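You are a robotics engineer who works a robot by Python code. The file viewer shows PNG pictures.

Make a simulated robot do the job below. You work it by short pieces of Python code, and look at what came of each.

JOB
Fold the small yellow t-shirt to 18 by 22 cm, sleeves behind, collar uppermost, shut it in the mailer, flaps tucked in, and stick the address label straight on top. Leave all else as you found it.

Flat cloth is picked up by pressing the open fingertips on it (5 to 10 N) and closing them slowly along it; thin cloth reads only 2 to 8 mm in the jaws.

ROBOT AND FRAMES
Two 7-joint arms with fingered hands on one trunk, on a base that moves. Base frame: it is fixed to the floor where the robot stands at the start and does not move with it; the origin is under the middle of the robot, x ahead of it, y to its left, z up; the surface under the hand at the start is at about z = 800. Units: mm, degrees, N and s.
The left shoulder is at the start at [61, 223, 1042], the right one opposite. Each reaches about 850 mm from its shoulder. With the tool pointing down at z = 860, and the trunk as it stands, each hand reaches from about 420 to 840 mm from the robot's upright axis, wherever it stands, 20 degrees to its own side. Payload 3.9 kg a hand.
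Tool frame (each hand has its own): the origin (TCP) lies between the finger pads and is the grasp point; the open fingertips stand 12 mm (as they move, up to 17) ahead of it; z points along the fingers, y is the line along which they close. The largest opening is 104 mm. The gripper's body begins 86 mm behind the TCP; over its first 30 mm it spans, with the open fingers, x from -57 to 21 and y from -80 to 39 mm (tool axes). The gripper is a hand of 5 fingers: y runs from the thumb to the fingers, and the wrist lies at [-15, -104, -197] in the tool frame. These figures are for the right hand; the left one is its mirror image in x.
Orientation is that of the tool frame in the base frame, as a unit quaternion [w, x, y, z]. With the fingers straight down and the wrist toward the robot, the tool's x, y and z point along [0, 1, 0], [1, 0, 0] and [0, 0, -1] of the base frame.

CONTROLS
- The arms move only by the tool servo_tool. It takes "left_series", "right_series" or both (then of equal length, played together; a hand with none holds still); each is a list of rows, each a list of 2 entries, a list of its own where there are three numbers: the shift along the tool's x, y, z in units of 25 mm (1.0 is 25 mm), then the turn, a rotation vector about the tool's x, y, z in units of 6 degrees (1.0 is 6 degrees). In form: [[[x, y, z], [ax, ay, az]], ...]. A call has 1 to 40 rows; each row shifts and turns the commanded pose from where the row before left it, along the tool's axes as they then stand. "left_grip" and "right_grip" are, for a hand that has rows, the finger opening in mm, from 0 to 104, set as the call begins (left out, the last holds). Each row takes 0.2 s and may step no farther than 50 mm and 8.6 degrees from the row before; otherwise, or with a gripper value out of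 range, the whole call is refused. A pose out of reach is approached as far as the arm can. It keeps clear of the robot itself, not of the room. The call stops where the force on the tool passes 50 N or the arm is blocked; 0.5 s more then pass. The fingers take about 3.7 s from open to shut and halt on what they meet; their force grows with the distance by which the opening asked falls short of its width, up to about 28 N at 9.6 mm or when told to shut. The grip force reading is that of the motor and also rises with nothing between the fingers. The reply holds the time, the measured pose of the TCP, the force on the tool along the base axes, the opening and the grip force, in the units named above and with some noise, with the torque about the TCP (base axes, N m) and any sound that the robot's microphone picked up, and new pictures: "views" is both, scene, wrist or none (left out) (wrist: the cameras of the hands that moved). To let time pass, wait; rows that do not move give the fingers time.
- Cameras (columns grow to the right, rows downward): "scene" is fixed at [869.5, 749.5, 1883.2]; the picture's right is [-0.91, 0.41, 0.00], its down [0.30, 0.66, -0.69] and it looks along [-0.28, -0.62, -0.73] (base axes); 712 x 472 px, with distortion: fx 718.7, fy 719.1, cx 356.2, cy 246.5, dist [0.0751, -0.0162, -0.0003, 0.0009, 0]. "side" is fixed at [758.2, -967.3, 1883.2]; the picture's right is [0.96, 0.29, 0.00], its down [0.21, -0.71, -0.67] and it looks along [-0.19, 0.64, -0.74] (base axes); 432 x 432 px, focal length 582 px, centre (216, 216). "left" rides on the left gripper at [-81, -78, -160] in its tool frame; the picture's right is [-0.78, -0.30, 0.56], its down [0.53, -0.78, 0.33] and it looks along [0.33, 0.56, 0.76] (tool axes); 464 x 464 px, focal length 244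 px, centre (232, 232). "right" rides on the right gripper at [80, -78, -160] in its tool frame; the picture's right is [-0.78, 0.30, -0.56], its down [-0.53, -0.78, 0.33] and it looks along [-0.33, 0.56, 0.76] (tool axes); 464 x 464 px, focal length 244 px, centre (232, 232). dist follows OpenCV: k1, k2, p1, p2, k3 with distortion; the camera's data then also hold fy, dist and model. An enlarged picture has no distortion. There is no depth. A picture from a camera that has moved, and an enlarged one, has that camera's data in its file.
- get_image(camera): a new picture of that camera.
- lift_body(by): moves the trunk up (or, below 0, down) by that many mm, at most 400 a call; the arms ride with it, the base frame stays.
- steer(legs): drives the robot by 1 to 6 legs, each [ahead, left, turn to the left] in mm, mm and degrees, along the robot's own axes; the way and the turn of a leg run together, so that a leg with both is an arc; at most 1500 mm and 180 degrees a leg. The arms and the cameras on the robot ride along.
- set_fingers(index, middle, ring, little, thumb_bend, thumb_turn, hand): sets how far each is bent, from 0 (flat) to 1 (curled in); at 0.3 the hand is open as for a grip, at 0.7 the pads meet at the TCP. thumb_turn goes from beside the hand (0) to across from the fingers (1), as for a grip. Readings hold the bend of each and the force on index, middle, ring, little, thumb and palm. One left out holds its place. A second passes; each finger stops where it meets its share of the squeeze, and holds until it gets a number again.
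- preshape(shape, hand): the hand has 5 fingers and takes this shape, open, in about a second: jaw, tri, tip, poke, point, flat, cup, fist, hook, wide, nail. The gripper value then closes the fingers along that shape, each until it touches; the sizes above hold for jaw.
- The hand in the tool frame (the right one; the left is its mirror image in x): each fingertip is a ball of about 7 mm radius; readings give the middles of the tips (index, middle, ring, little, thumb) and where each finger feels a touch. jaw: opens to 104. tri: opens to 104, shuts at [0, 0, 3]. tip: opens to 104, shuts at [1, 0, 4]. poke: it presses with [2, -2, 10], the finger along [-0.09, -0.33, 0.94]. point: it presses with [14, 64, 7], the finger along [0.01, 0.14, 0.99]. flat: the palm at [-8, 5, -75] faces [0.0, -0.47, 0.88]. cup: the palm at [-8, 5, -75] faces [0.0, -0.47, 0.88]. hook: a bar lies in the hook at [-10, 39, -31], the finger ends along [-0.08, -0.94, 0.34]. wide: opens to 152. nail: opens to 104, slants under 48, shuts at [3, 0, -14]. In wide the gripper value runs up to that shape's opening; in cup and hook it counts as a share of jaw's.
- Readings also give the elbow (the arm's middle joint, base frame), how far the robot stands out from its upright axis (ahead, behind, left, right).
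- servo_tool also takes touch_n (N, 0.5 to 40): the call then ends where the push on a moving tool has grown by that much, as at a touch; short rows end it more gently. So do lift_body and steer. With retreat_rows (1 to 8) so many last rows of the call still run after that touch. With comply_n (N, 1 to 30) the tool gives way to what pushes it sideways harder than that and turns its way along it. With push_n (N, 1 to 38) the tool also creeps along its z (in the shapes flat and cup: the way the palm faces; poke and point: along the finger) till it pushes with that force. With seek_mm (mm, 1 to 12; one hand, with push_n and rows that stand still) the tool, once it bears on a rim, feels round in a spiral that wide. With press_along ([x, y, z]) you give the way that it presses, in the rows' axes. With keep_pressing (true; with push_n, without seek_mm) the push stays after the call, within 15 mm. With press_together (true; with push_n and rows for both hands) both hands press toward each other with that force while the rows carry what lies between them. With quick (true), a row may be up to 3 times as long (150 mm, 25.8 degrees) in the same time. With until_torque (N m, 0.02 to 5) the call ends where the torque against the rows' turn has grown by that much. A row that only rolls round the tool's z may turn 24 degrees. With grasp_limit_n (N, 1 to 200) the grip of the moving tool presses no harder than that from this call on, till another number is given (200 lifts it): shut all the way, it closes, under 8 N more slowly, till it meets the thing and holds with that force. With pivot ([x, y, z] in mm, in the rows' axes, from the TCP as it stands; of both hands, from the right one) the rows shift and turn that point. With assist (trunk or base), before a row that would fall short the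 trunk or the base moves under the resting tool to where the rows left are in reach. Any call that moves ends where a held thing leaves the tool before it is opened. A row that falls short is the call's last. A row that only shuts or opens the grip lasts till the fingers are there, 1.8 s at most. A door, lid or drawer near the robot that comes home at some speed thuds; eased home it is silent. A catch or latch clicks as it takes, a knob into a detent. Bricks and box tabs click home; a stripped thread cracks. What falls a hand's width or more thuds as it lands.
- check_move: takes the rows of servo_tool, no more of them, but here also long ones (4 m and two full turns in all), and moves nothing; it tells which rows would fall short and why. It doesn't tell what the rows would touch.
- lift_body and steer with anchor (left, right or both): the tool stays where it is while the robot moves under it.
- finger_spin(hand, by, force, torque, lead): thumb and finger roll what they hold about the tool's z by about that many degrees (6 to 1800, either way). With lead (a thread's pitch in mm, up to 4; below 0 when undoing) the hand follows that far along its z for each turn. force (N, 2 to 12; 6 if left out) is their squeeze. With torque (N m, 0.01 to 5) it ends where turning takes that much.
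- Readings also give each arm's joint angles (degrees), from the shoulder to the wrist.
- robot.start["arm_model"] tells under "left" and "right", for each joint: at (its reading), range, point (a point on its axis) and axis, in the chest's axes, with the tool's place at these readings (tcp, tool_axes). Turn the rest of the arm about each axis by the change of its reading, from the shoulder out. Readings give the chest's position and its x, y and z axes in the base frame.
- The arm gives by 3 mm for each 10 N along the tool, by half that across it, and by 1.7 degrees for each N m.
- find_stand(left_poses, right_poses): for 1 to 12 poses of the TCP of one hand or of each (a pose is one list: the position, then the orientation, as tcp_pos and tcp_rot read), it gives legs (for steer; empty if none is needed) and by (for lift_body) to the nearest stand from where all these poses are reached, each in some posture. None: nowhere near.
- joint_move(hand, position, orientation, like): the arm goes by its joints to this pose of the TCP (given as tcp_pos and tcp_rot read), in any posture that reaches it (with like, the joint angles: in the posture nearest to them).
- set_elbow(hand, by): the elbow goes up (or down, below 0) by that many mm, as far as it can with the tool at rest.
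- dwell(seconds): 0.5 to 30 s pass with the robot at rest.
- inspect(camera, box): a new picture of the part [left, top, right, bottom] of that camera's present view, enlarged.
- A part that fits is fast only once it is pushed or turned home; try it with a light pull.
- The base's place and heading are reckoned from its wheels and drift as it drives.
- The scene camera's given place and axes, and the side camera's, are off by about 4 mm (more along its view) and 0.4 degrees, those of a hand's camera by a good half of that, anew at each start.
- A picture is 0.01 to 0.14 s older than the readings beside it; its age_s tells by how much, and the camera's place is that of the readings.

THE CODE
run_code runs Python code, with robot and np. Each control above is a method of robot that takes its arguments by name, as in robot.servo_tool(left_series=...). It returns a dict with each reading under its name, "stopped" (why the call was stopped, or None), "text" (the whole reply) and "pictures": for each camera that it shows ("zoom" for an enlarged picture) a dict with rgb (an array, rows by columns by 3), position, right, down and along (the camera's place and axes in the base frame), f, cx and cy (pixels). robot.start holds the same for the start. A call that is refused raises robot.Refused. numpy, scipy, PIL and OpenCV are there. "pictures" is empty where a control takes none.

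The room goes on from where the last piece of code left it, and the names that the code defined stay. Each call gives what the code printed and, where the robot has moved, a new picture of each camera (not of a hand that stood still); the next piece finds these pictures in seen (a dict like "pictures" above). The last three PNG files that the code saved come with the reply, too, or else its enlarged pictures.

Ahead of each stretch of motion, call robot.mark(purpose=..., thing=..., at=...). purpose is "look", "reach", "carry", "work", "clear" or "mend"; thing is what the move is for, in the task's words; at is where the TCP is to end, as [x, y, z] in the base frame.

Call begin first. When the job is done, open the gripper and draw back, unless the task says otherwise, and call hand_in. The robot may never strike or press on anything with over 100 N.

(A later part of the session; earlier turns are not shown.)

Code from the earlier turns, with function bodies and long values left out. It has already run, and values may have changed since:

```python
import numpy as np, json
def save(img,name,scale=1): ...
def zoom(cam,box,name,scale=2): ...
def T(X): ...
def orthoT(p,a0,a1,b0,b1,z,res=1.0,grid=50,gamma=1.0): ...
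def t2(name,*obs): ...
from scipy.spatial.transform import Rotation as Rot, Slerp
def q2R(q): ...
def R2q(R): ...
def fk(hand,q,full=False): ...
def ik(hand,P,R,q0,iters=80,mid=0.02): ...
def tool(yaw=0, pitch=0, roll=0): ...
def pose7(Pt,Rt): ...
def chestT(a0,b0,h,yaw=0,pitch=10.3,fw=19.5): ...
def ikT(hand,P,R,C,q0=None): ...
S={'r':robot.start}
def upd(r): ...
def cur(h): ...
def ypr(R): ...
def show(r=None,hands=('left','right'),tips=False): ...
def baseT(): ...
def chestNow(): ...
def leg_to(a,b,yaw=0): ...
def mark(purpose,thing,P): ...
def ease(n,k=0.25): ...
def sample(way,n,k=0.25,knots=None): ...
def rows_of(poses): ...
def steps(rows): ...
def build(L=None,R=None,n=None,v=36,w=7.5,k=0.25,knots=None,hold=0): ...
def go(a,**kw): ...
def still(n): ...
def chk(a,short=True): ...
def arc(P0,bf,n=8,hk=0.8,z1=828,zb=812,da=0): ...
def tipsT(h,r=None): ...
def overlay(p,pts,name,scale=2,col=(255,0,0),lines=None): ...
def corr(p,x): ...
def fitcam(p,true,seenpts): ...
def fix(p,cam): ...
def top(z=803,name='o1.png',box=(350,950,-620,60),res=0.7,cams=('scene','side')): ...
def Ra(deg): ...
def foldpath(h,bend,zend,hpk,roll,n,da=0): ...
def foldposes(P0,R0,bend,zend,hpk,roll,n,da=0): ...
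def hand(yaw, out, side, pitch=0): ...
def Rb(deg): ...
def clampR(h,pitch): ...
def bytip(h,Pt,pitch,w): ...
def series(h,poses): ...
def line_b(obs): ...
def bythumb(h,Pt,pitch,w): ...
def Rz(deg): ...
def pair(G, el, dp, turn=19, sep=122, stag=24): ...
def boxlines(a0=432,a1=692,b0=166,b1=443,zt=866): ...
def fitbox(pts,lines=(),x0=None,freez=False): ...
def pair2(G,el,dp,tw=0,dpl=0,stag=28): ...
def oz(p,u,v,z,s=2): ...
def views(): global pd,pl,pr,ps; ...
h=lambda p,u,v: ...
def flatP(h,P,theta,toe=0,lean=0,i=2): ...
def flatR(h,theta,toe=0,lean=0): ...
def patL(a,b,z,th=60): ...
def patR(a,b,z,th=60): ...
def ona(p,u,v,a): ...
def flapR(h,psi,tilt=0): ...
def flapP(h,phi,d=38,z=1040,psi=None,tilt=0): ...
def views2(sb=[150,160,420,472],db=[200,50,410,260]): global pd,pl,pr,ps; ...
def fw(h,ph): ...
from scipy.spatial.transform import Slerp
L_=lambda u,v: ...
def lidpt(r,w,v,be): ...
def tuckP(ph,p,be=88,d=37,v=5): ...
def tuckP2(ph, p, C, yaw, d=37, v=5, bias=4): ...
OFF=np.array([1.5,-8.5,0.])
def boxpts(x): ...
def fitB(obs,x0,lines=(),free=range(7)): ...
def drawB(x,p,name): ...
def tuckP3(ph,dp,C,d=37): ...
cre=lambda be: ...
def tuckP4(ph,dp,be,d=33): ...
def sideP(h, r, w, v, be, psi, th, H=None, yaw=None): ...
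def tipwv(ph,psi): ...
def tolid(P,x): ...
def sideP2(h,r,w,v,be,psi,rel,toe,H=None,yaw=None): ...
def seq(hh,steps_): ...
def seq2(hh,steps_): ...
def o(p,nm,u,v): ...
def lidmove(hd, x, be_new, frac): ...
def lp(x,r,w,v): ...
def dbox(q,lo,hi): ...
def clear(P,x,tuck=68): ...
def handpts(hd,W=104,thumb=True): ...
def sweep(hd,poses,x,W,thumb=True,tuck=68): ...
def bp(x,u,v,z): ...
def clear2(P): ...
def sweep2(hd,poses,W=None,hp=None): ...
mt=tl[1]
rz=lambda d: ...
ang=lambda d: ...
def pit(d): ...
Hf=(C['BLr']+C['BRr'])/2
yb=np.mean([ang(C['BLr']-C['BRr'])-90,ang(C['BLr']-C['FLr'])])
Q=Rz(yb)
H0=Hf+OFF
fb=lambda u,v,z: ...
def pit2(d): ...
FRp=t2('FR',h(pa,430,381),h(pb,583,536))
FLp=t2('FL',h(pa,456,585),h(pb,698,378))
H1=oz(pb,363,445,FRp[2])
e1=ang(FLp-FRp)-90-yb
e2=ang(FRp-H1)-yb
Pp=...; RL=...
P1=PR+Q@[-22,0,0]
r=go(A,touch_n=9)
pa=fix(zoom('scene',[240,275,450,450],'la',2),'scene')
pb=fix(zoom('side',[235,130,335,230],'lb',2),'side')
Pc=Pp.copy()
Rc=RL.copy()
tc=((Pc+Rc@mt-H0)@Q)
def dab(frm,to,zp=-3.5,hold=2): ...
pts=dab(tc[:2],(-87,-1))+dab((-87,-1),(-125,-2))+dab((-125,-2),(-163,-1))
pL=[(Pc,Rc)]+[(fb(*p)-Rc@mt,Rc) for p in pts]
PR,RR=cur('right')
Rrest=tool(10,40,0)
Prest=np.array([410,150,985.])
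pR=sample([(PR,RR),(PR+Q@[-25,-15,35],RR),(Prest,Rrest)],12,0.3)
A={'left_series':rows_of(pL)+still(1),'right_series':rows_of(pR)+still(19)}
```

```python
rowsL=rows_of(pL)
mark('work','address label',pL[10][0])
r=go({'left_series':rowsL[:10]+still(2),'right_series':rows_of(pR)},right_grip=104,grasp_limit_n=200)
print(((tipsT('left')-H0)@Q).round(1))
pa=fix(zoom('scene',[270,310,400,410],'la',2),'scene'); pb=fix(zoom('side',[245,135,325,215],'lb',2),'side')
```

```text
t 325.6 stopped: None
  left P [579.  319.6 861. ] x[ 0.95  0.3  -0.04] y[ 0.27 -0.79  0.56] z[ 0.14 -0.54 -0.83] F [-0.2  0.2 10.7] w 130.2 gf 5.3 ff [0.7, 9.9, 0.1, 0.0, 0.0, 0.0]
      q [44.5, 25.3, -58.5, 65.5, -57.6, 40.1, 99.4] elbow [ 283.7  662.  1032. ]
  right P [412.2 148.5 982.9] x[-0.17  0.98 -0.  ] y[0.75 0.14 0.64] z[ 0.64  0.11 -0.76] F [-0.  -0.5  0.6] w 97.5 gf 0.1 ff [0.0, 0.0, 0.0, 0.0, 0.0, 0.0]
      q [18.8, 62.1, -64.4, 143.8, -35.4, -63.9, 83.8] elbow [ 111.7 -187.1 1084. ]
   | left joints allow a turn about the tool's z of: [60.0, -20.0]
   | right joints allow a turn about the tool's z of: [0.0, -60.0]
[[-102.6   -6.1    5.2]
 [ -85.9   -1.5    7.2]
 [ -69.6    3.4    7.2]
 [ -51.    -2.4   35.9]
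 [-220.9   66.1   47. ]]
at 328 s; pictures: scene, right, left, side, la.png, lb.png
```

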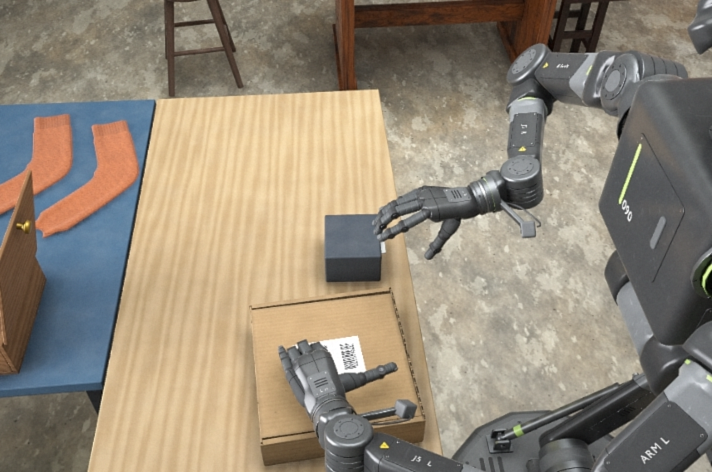

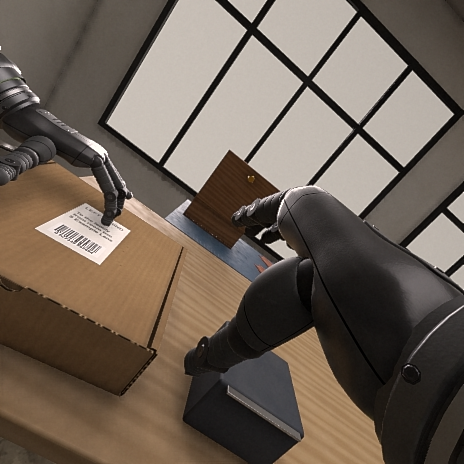

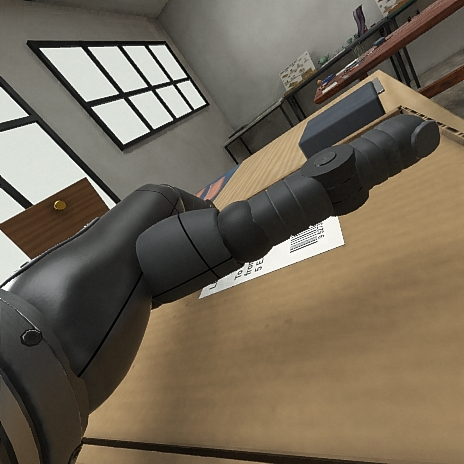

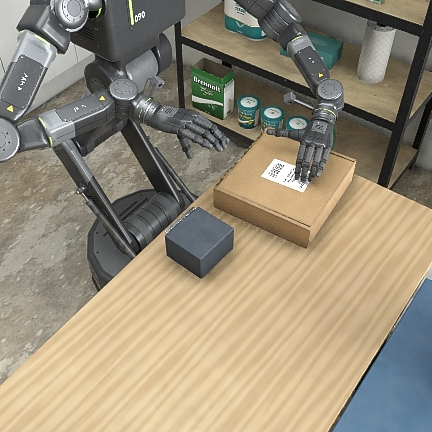

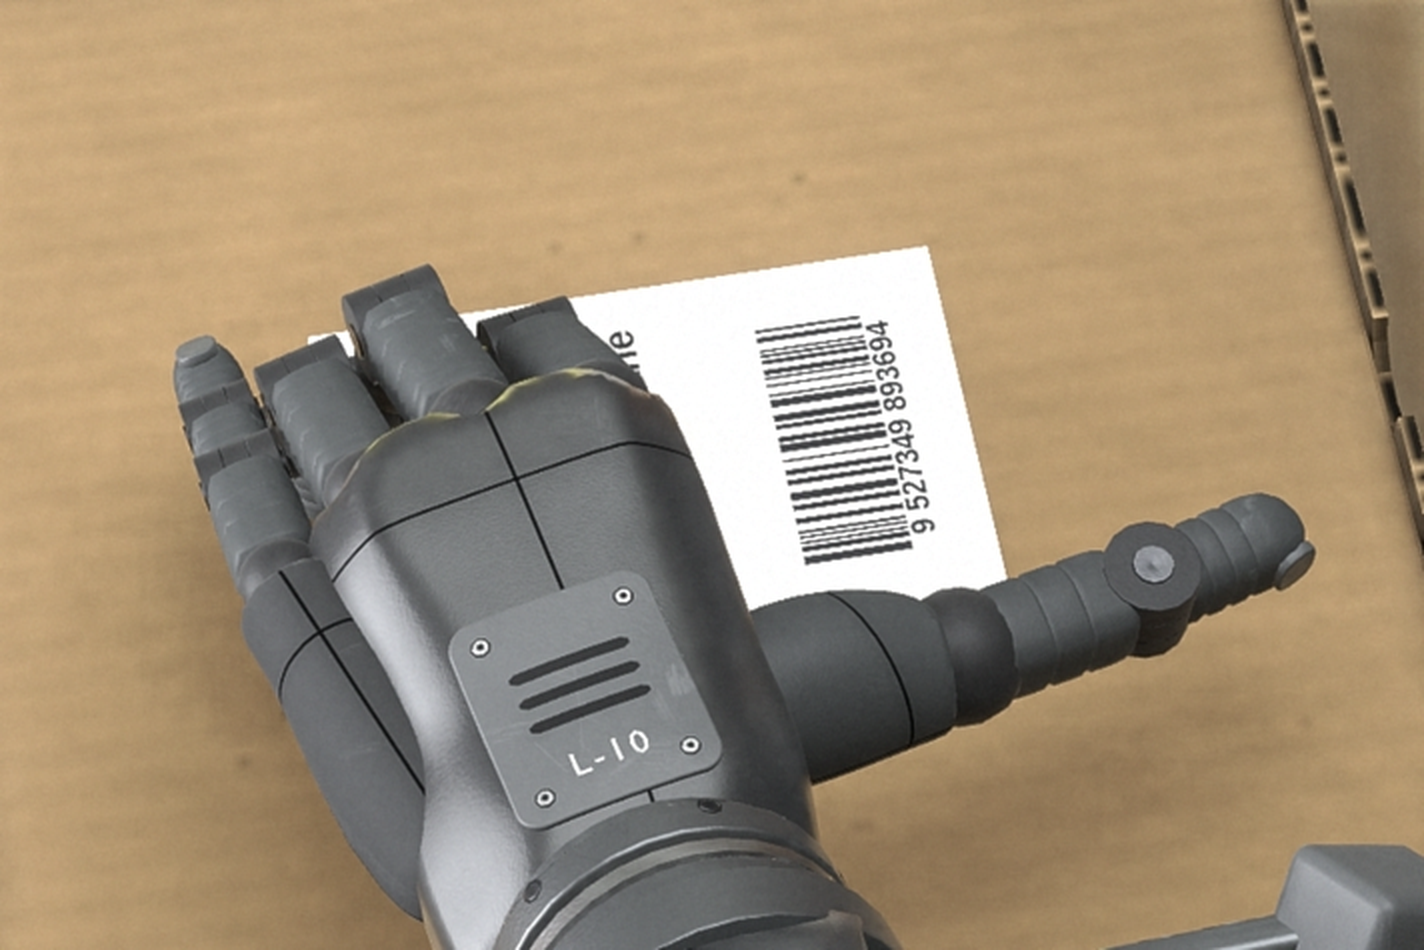

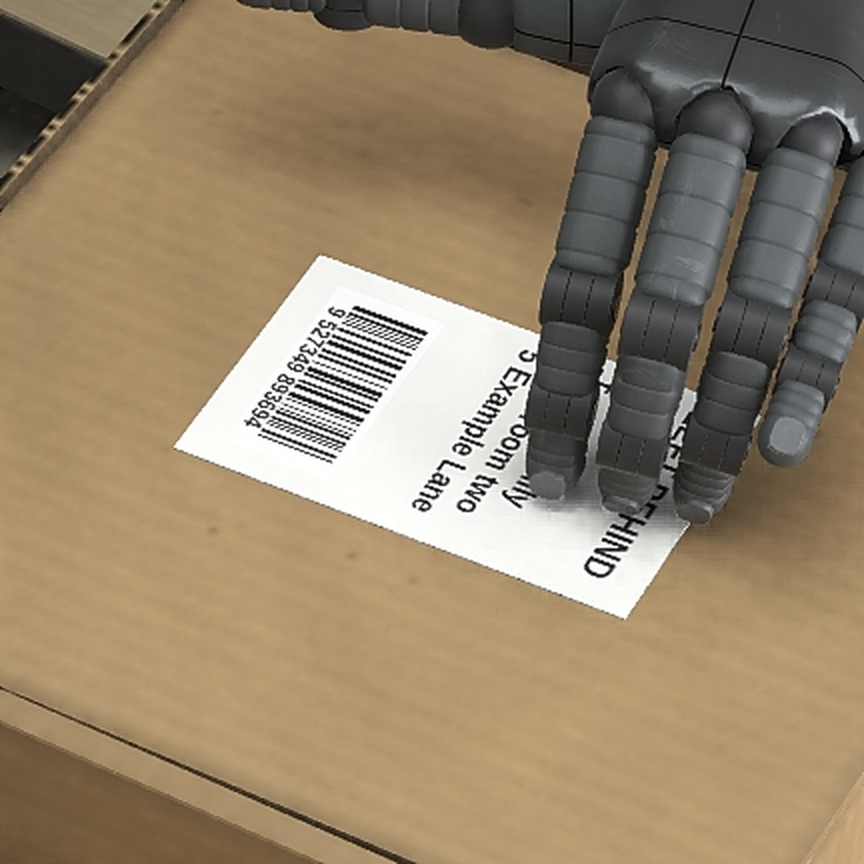

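```python
zp=-8.0
pts=[np.r_[-87,-1,-3.5],np.r_[-87,-1,-6],np.r_[-87,-1,zp],np.r_[-87,-1,zp],np.r_[-87,-1,zp],np.r_[-87,-1,zp]]
def dab2(frm,to,hold=3):
    f=np.array(frm,float); t=np.array(to,float)
    return [np.r_[f+(t-f)*s,z] for s,z in ((0,2),(0,11),(0.25,15),(0.75,15),(1,12),(1,6),(1,0),(1,-5),(1,zp))+((1,zp),)*hold]
p1=pts+dab2((-87,-1),(-126,-2)); p2=[p1[-1]]+dab2((-126,-2),(-164,-1),4)
mk=lambda P_:rows_of([(fb(*p)-Rc@mt,Rc) for p in P_])
mark('work','address label',fb(-126,-2,7)-Rc@mt)
r=go({'left_series':mk(p1)}); print(((tipsT('left')-H0)@Q).round(1)[:3])
if r['stopped'] is None:
    mark('work','address label',fb(-164,-1,7)-Rc@mt)
    r=go({'left_series':mk(p2)}); print(((tipsT('left')-H0)@Q).round(1)[:3])
pa=fix(zoom('scene',[270,310,400,410],'la',2),'scene'); pb=fix(zoom('side',[245,135,325,215],'lb',2),'side'); zoom('right',[0,150,200,350],'rz',2)
```

```text
t 332.5 stopped: None
  left P [539.3 315.5 861.8] x[ 0.96  0.29 -0.03] y[ 0.26 -0.78  0.57] z[ 0.14 -0.55 -0.82] F [-2.2  1.3 18.4] w 129.7 gf 10.1 ff [0.1, 18.5, 0.1, 0.0, 0.0, 0.0]
      q [40.8, 30.1, -60.5, 76.5, -59.1, 34.1, 102.4] elbow [ 261.8  687.  1027. ]
   | left joints allow a turn about the tool's z of: [270.0, -20.0]
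[[-142.5   -5.6    6.5]
 [-126.    -1.6    6.2]
 [-109.1    1.9    9. ]]
t 336.0 stopped: None
  left P [501.3 312.2 860.7] x[ 0.96  0.29 -0.03] y[ 0.26 -0.78  0.56] z[ 0.14 -0.55 -0.82] F [-2.6  0.8 17.6] w 130.0 gf 8.7 ff [0.0, 17.4, 0.0, 0.1, 0.0, 0.1]
      q [37.6, 34.2, -62.1, 86.0, -63.4, 29.0, 107.4] elbow [ 242.6  707.7 1024. ]
   | left joints allow a turn about the tool's z of: [260.0, -10.0]
[[-180.7   -5.7    5.3]
 [-164.4   -2.     6.5]
 [-147.3    1.8    7.8]]
at 339 s; pictures: scene, left, side, la.png, lb.png, rz.png
```

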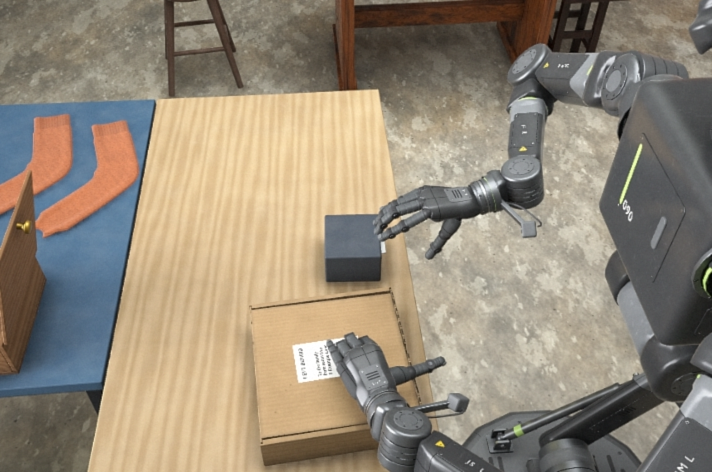

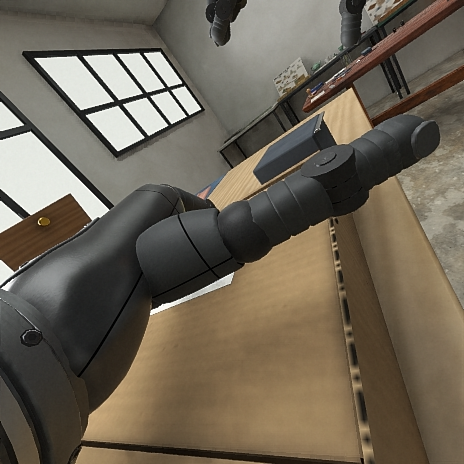

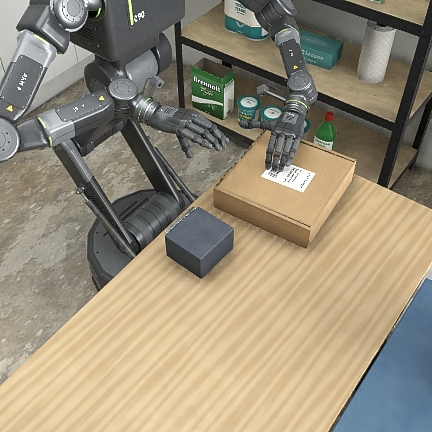

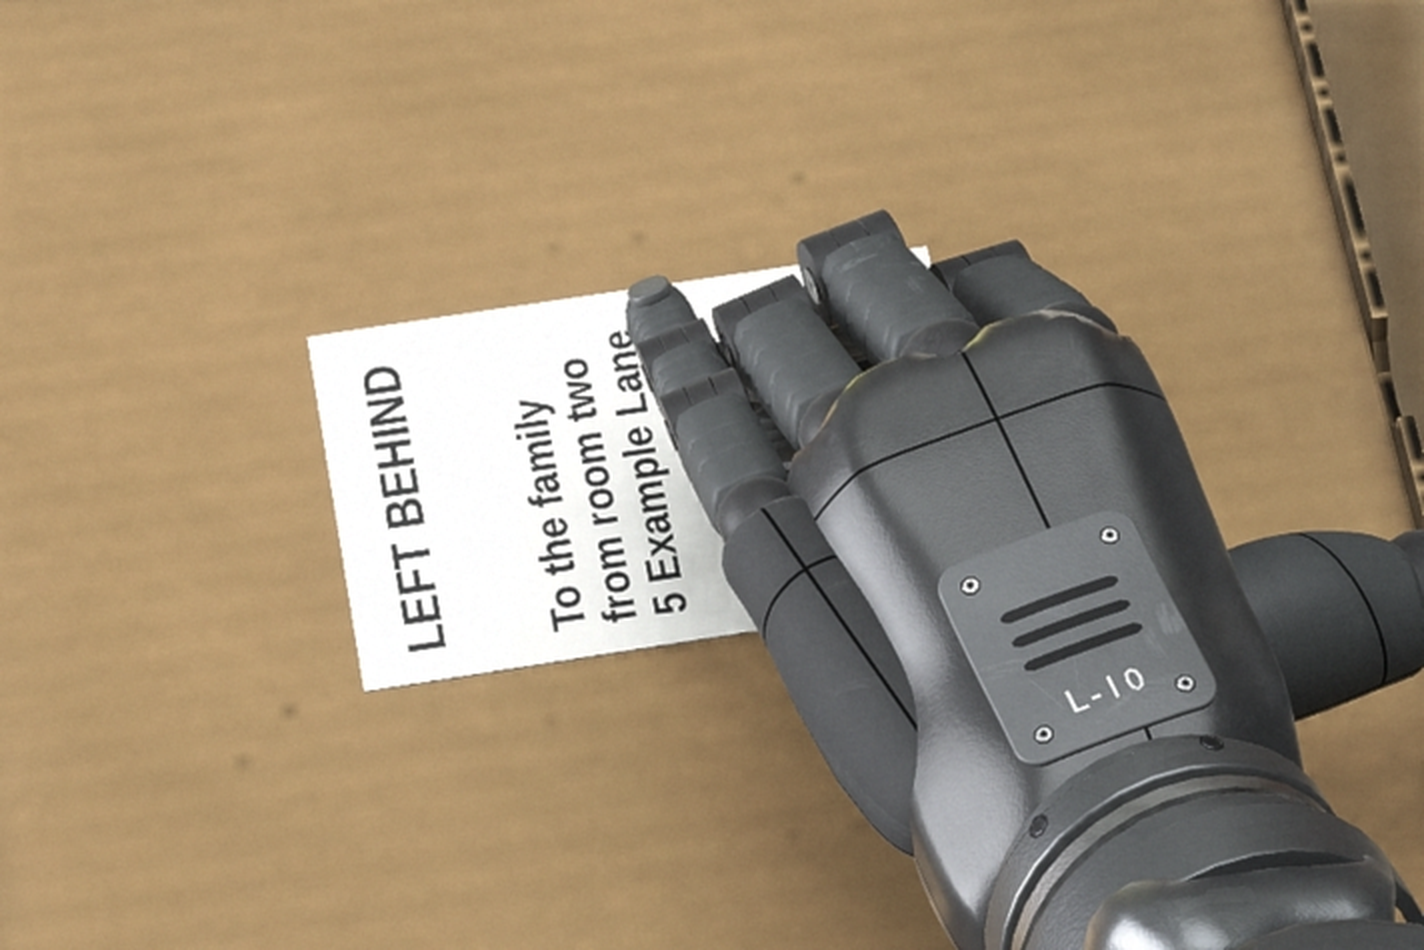

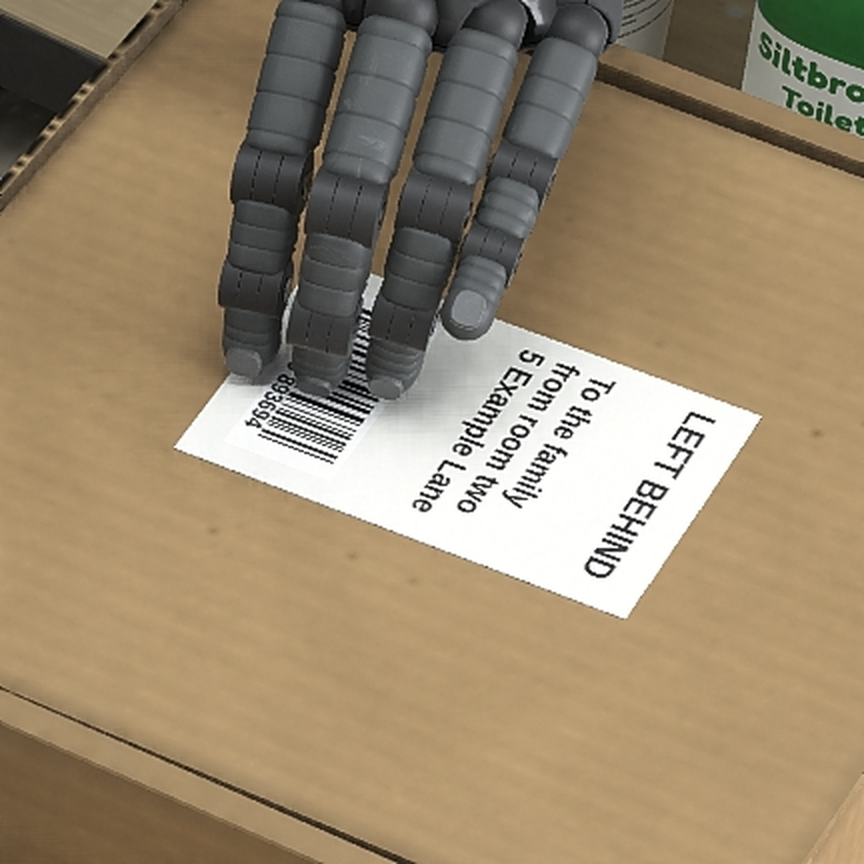

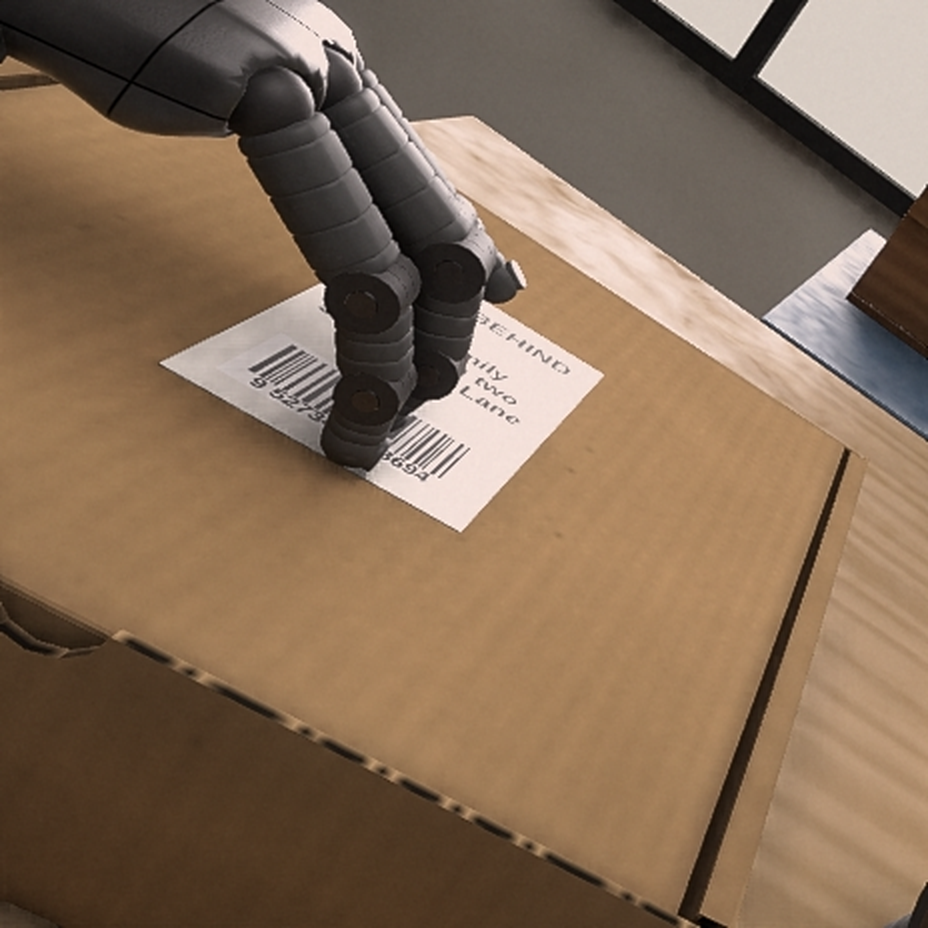

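```python
Pc=fb(-164,-1,zp)-Rc@mt
P1=Pc+[0,3,62]; Rend=tool(-25,35,0); Pend=np.array([415,455,1000.])
sl=Slerp([0,1],Rot.from_matrix([Rc,Rend]))
p1=[(Pc,Rc)]+[(Pc+[0,y,z],Rc) for y,z in ((0,9),(0,22),(1,40),(3,62))]
p2=sample([(P1,Rc),(P1+[-18,35,50],sl(0.3).as_matrix()),(Pend,Rend)],12,0.25)
sweep2('left',p2[::2],[104]*7)
chk({'left_series':rows_of(p1)+rows_of(p2)})
mark('clear','address label',Pend)
r=go({'left_series':rows_of(p1)})
r=go({'left_series':rows_of(p2)+still(2)},left_grip=104)
pa=fix(zoom('scene',[235,270,445,472],'la',2),'scene'); pb=fix(zoom('side',[205,110,365,270],'lb',2),'side')
pl=robot.get_image(camera='left')['pictures']['left']; pr=robot.get_image(camera='right')['pictures']['right']
save(np.hstack([pl['rgb'],pr['rgb']]),'hands.png',2)
```

```text
0 [501. 317. 910.] box,disp,table [  1. 203.  68.] [12  0 12]
1 [497. 326. 927.] box,disp,table [ 17. 218.  84.] [12  0 12]
2 [486. 348. 957.] box,disp,table [ 47. 252. 114.] [12  0 12]
3 [469. 375. 976.] box,disp,table [ 65. 289. 132.] [12  0 12]
4 [449. 406. 991.] box,disp,table [ 81. 330. 147.] [12  0 12]
5 [427. 439. 999.] box,disp,table [ 99. 369. 155.] [12  0 12]
6 [ 415.  455. 1000.] box,disp,table [109. 387. 156.] [12  0 12]
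{'left_series': (16, array([22.1,  5.2]))} left hand would fall short: row 15, 16 (row 15: joint 4 at its end (1 is at the shoulder); short by 4.0 mm and 1.0 degrees; the last pose is in reach with the trunk moved by -350.0 mm; with assist the robot looks for a place from which the rows are in reach)
t 343.1 stopped: None
  left P [501.8 317.6 910.2] x[ 0.95  0.3  -0.05] y[ 0.27 -0.8   0.54] z[ 0.12 -0.53 -0.84] F [-0.6  0.2 -0.1] w 129.7 gf 0.0 ff [0.0, 0.0, 0.0, 0.1, 0.1, 0.0]
      q [45.9, 39.3, -67.9, 94.0, -68.0, 26.5, 121.9] elbow [ 260.6  731.2 1062. ]
   | left joints allow a turn about the tool's z of: [270.0, -10.0]
t 347.1 stopped: None
  left P [420.7 450.  998.6] x[ 0.45  0.89 -0.  ] y[ 0.73 -0.37  0.58] z[ 0.51 -0.26 -0.82] F [-0.4  0.2 -0.1] w 103.0 gf 0.0 ff [0.1, 0.0, 0.0, 0.0, 0.0, 0.1]
      q [-13.0, 12.2, -1.2, 143.4, -151.1, 57.7, 168.7] elbow [  8.6 610.8 926. ]
   | left hand out of reach, approached as far as the arm can: row 12 (row 12: joint 4 at its end (1 is at the shoulder); short by 6.0 mm and 1.0 degrees)
   | left joints allow a turn about the tool's z of: [290.0, 0.0]
at 351 s; pictures: scene, left, side, la.png, lb.png, hands.png
```

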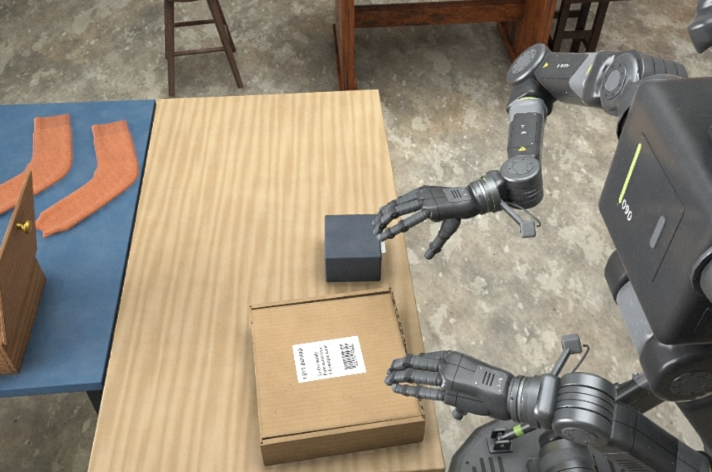

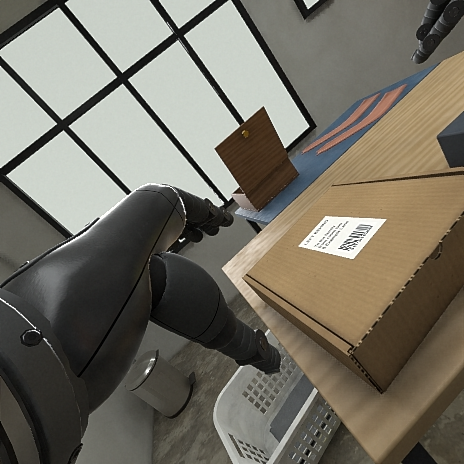

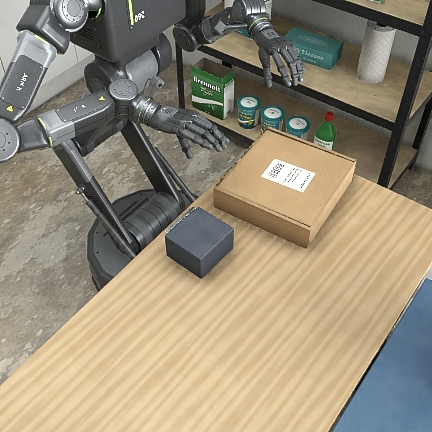

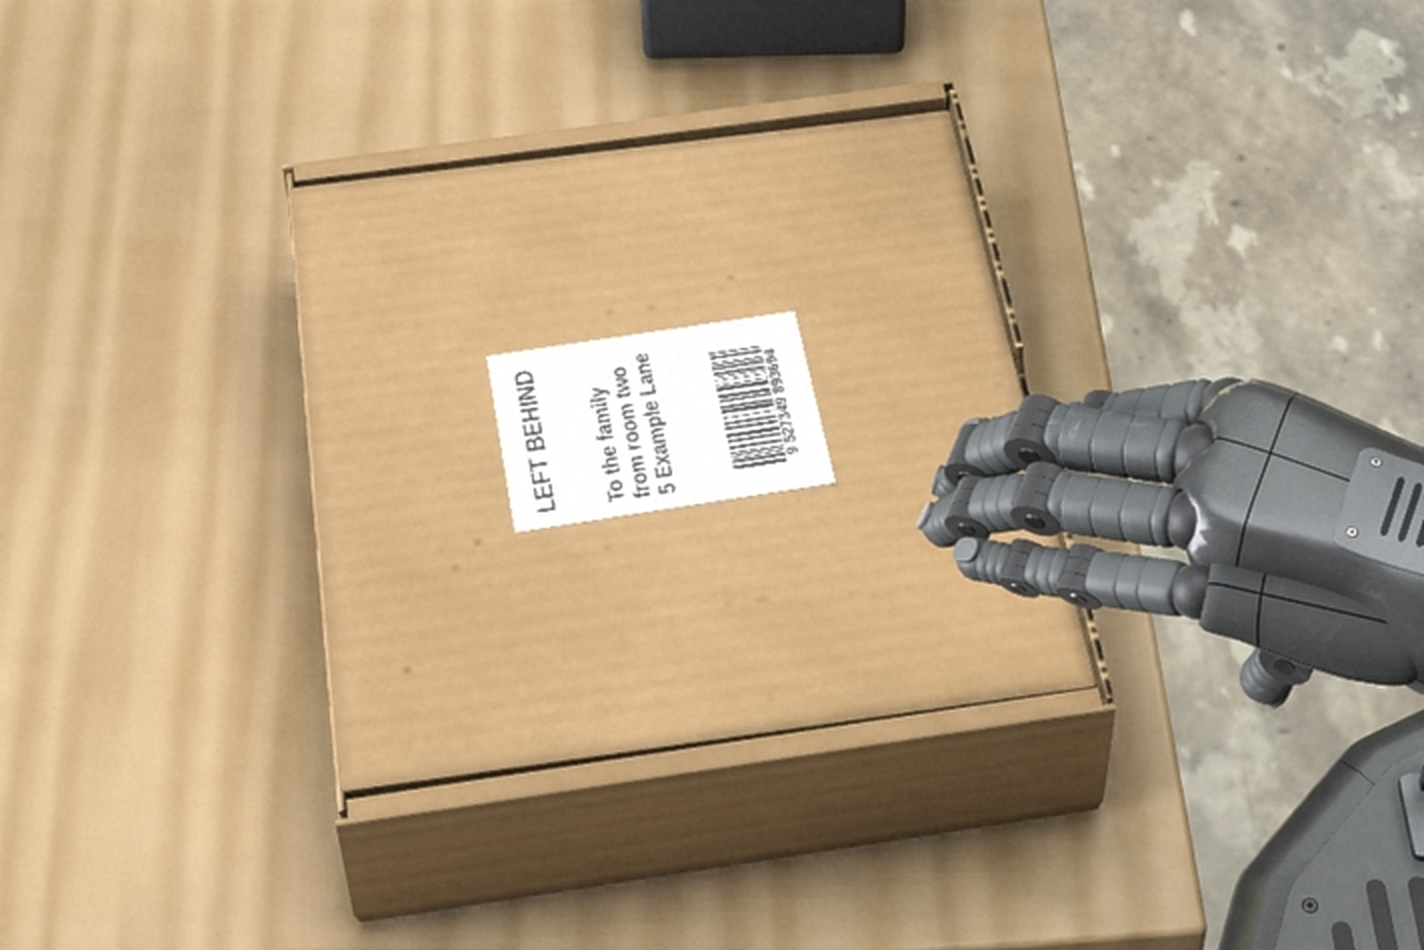

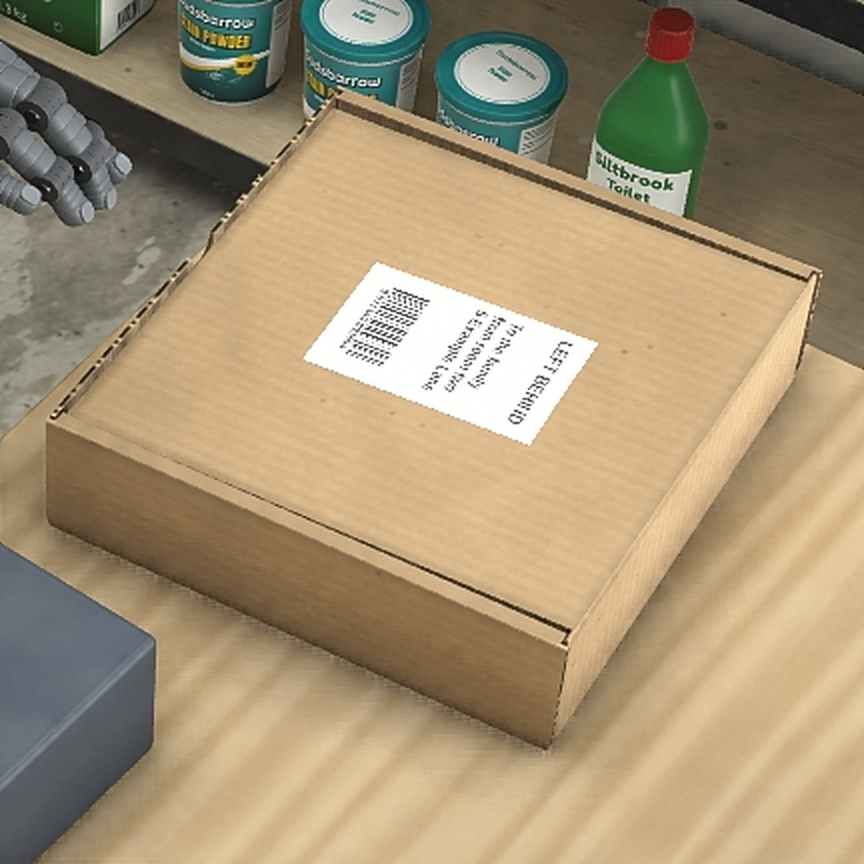

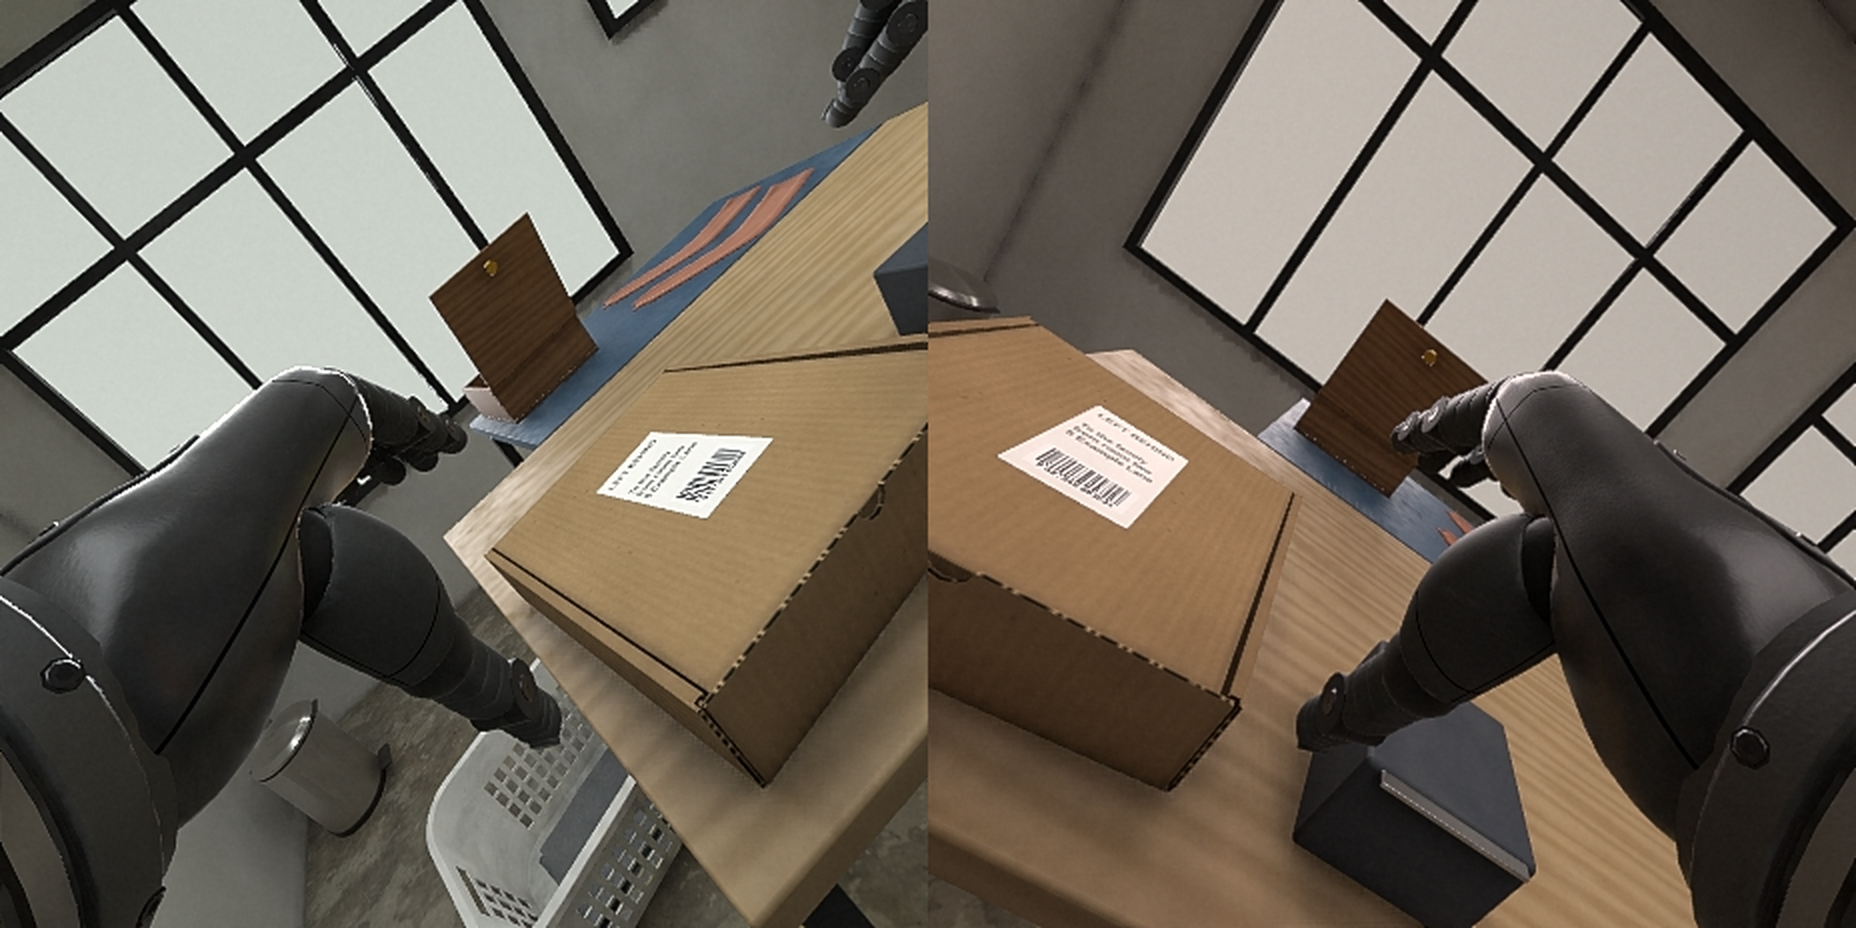

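```python
C={}
for nm,a_,b_ in [('BRr',(283,167),(566,646)),('BLr',(336,823),(823,271)),('FLr',(1115,708),(337,89)),('FRr',(952,83),(47,418)),('FL',(515,533),(599,343)),('FR',(486,356),(530,445)),('NL',(836,484),(377,262)),('NR',(795,311),(304,358))]:
    C[nm]=t2(nm,h(pa,*a_),h(pb,*b_))
by=np.mean([ang(C['BLr']-C['FLr']),ang(C['BRr']-C['FRr']),ang(C['BLr']-C['BRr'])-90,ang(C['FLr']-C['FRr'])-90])
ly=np.mean([ang(C['FL']-C['NL']),ang(C['FR']-C['NR'])])
cb=np.mean([C[k] for k in ('BRr','BLr','FLr','FRr')],0); cl=np.mean([C[k] for k in ('FL','FR','NL','NR')],0)
print('box yaw',by,'label yaw',ly,'offset',((cl-cb)@Rz(by)).round(1),'box centre',cb+OFF)
r=upd(robot.dwell(seconds=3))
n1=robot.get_image(camera='scene')['pictures']['scene']; n2=robot.get_image(camera='side')['pictures']['side']
s1=robot.start['pictures']['scene']['rgb']; save(np.vstack([s1,n1['rgb']]),'cmp1.png',1.5)
if 'side' in robot.start['pictures']: save(np.hstack([robot.start['pictures']['side']['rgb'],n2['rgb']]),'cmp2.png',2)
zoom('side',[205,110,365,270],'lb',2); None
```

```text
BRr T [693.9 175.7 869.7] err [0.1, 0.1]
BLr T [670.7 452.  869. ] err [1.0, 1.0]
FLr T [410.6 429.1 867.4] err [0.5, 0.5]
FRr T [434.8 153.6 869.1] err [0.1, 0.1]
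FL T [610.1 345.8 868.9] err [1.1, 1.1]
FR T [618.8 269.7 869.1] err [0.9, 0.9]
NL T [496.4 333.1 866.9] err [0.8, 0.8]
NR T [505.  257.2 867.4] err [0.9, 0.9]
box yaw 4.926619289909327 label yaw 6.319529104108806 offset [ 5.  -1.6 -0.7] box centre [554.  294.1 868.8]
at 359 s; pictures: scene, side, cmp1.png, cmp2.png, lb.png
```

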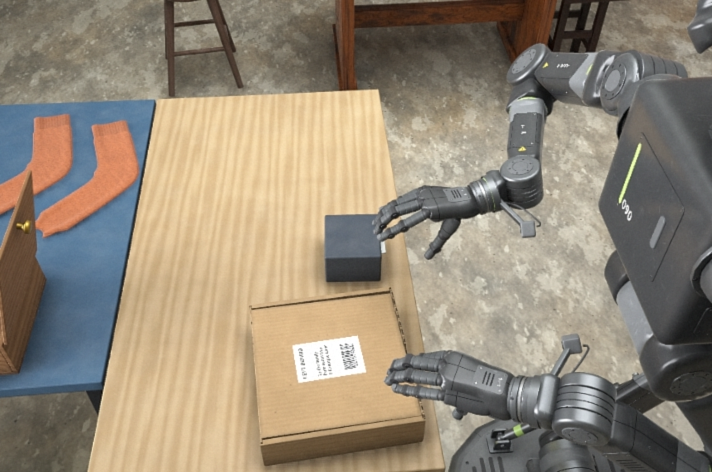

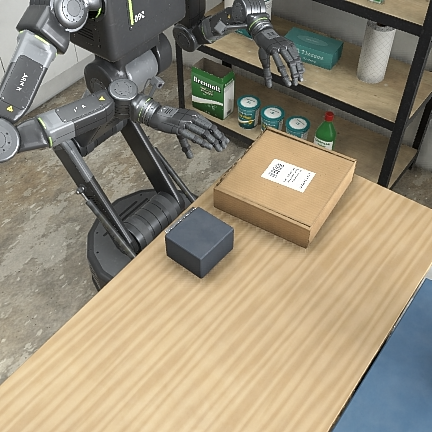

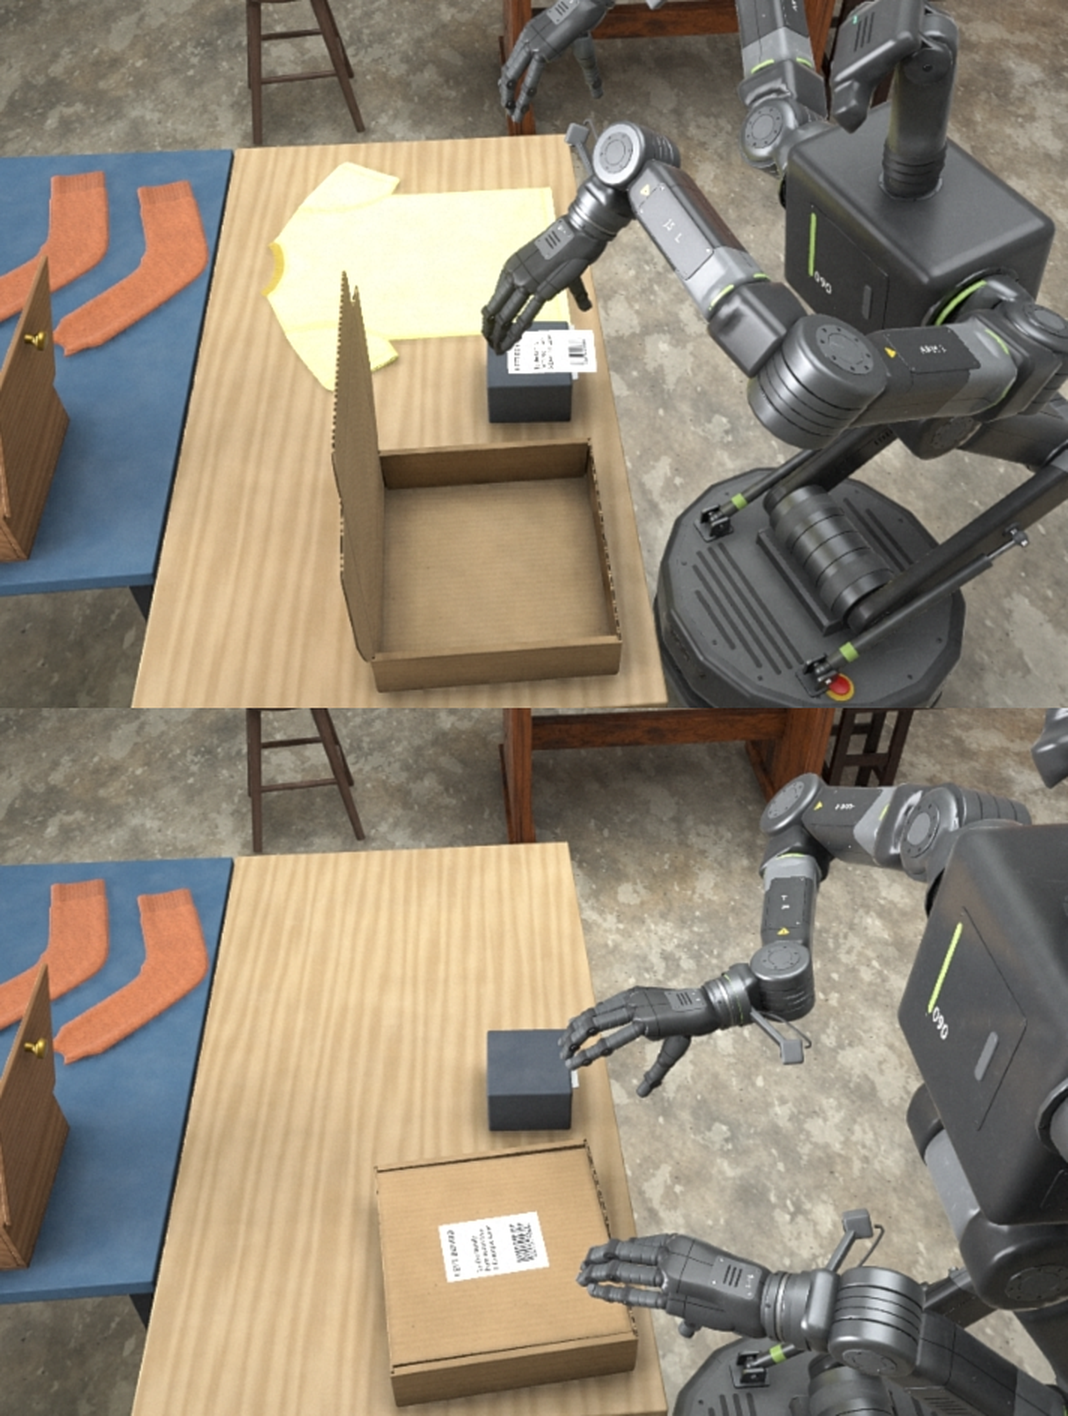

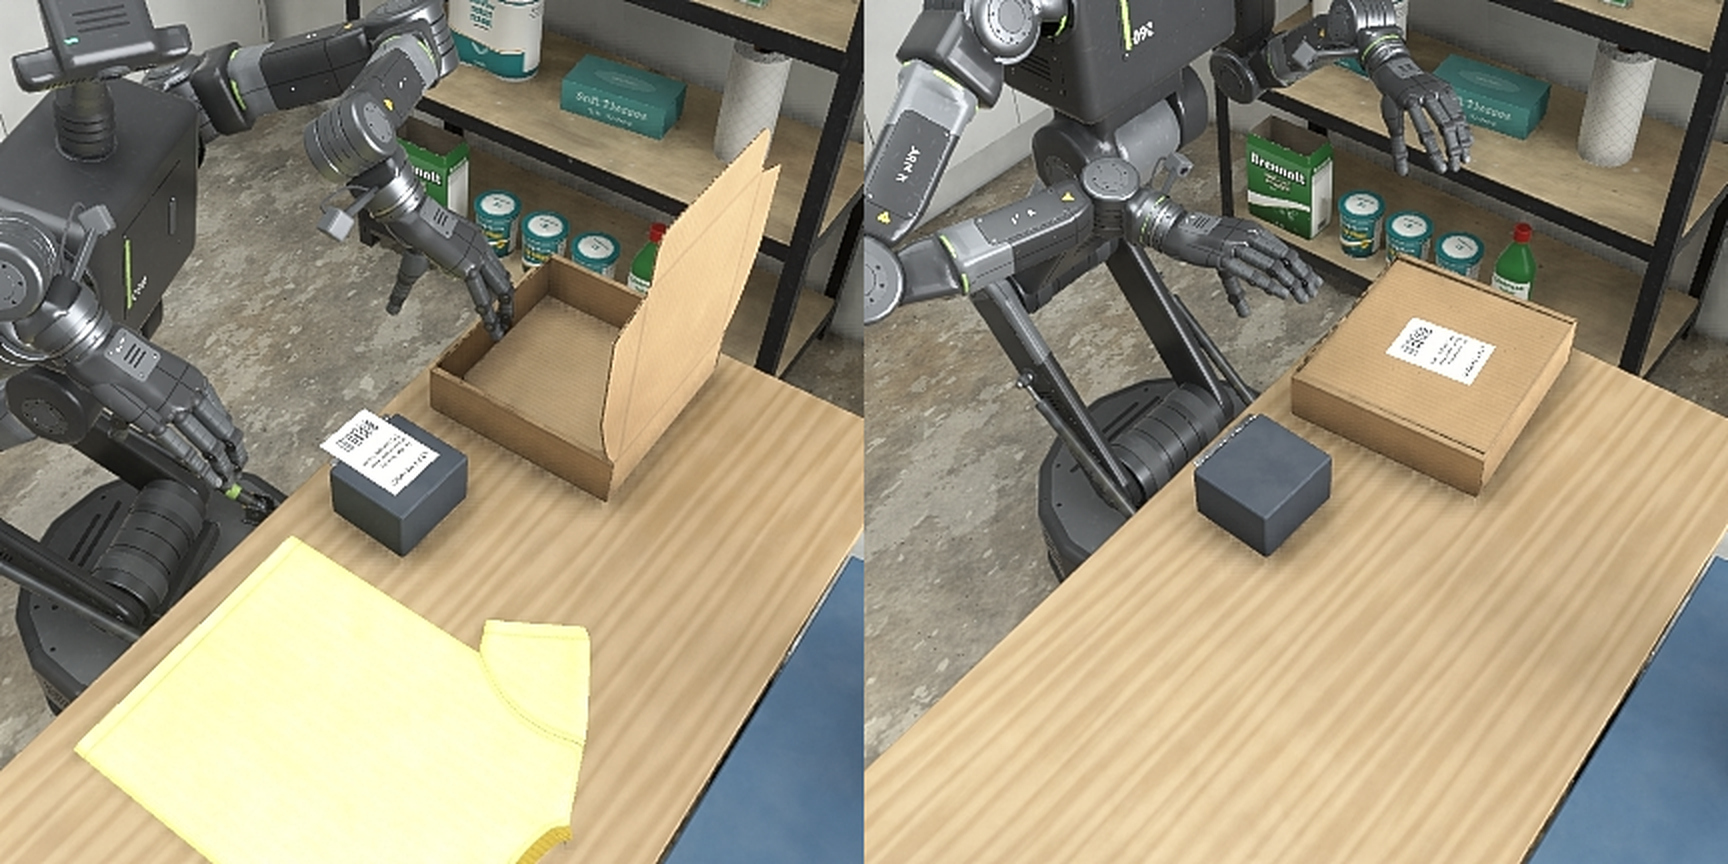

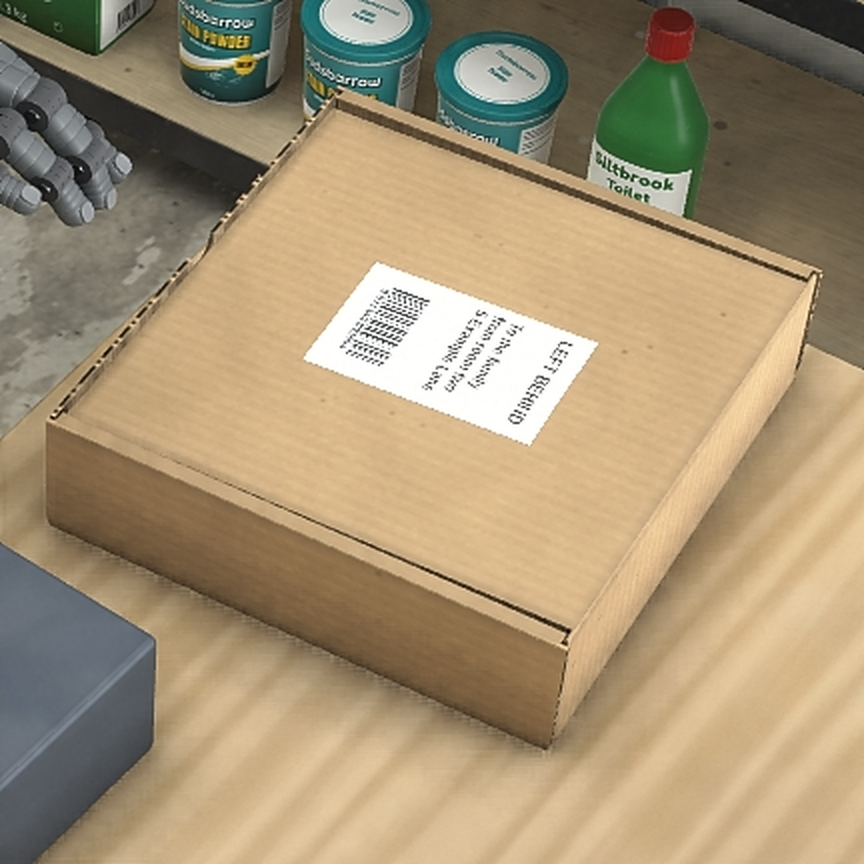

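Request:
hand_in()

```text
Handed in.
```

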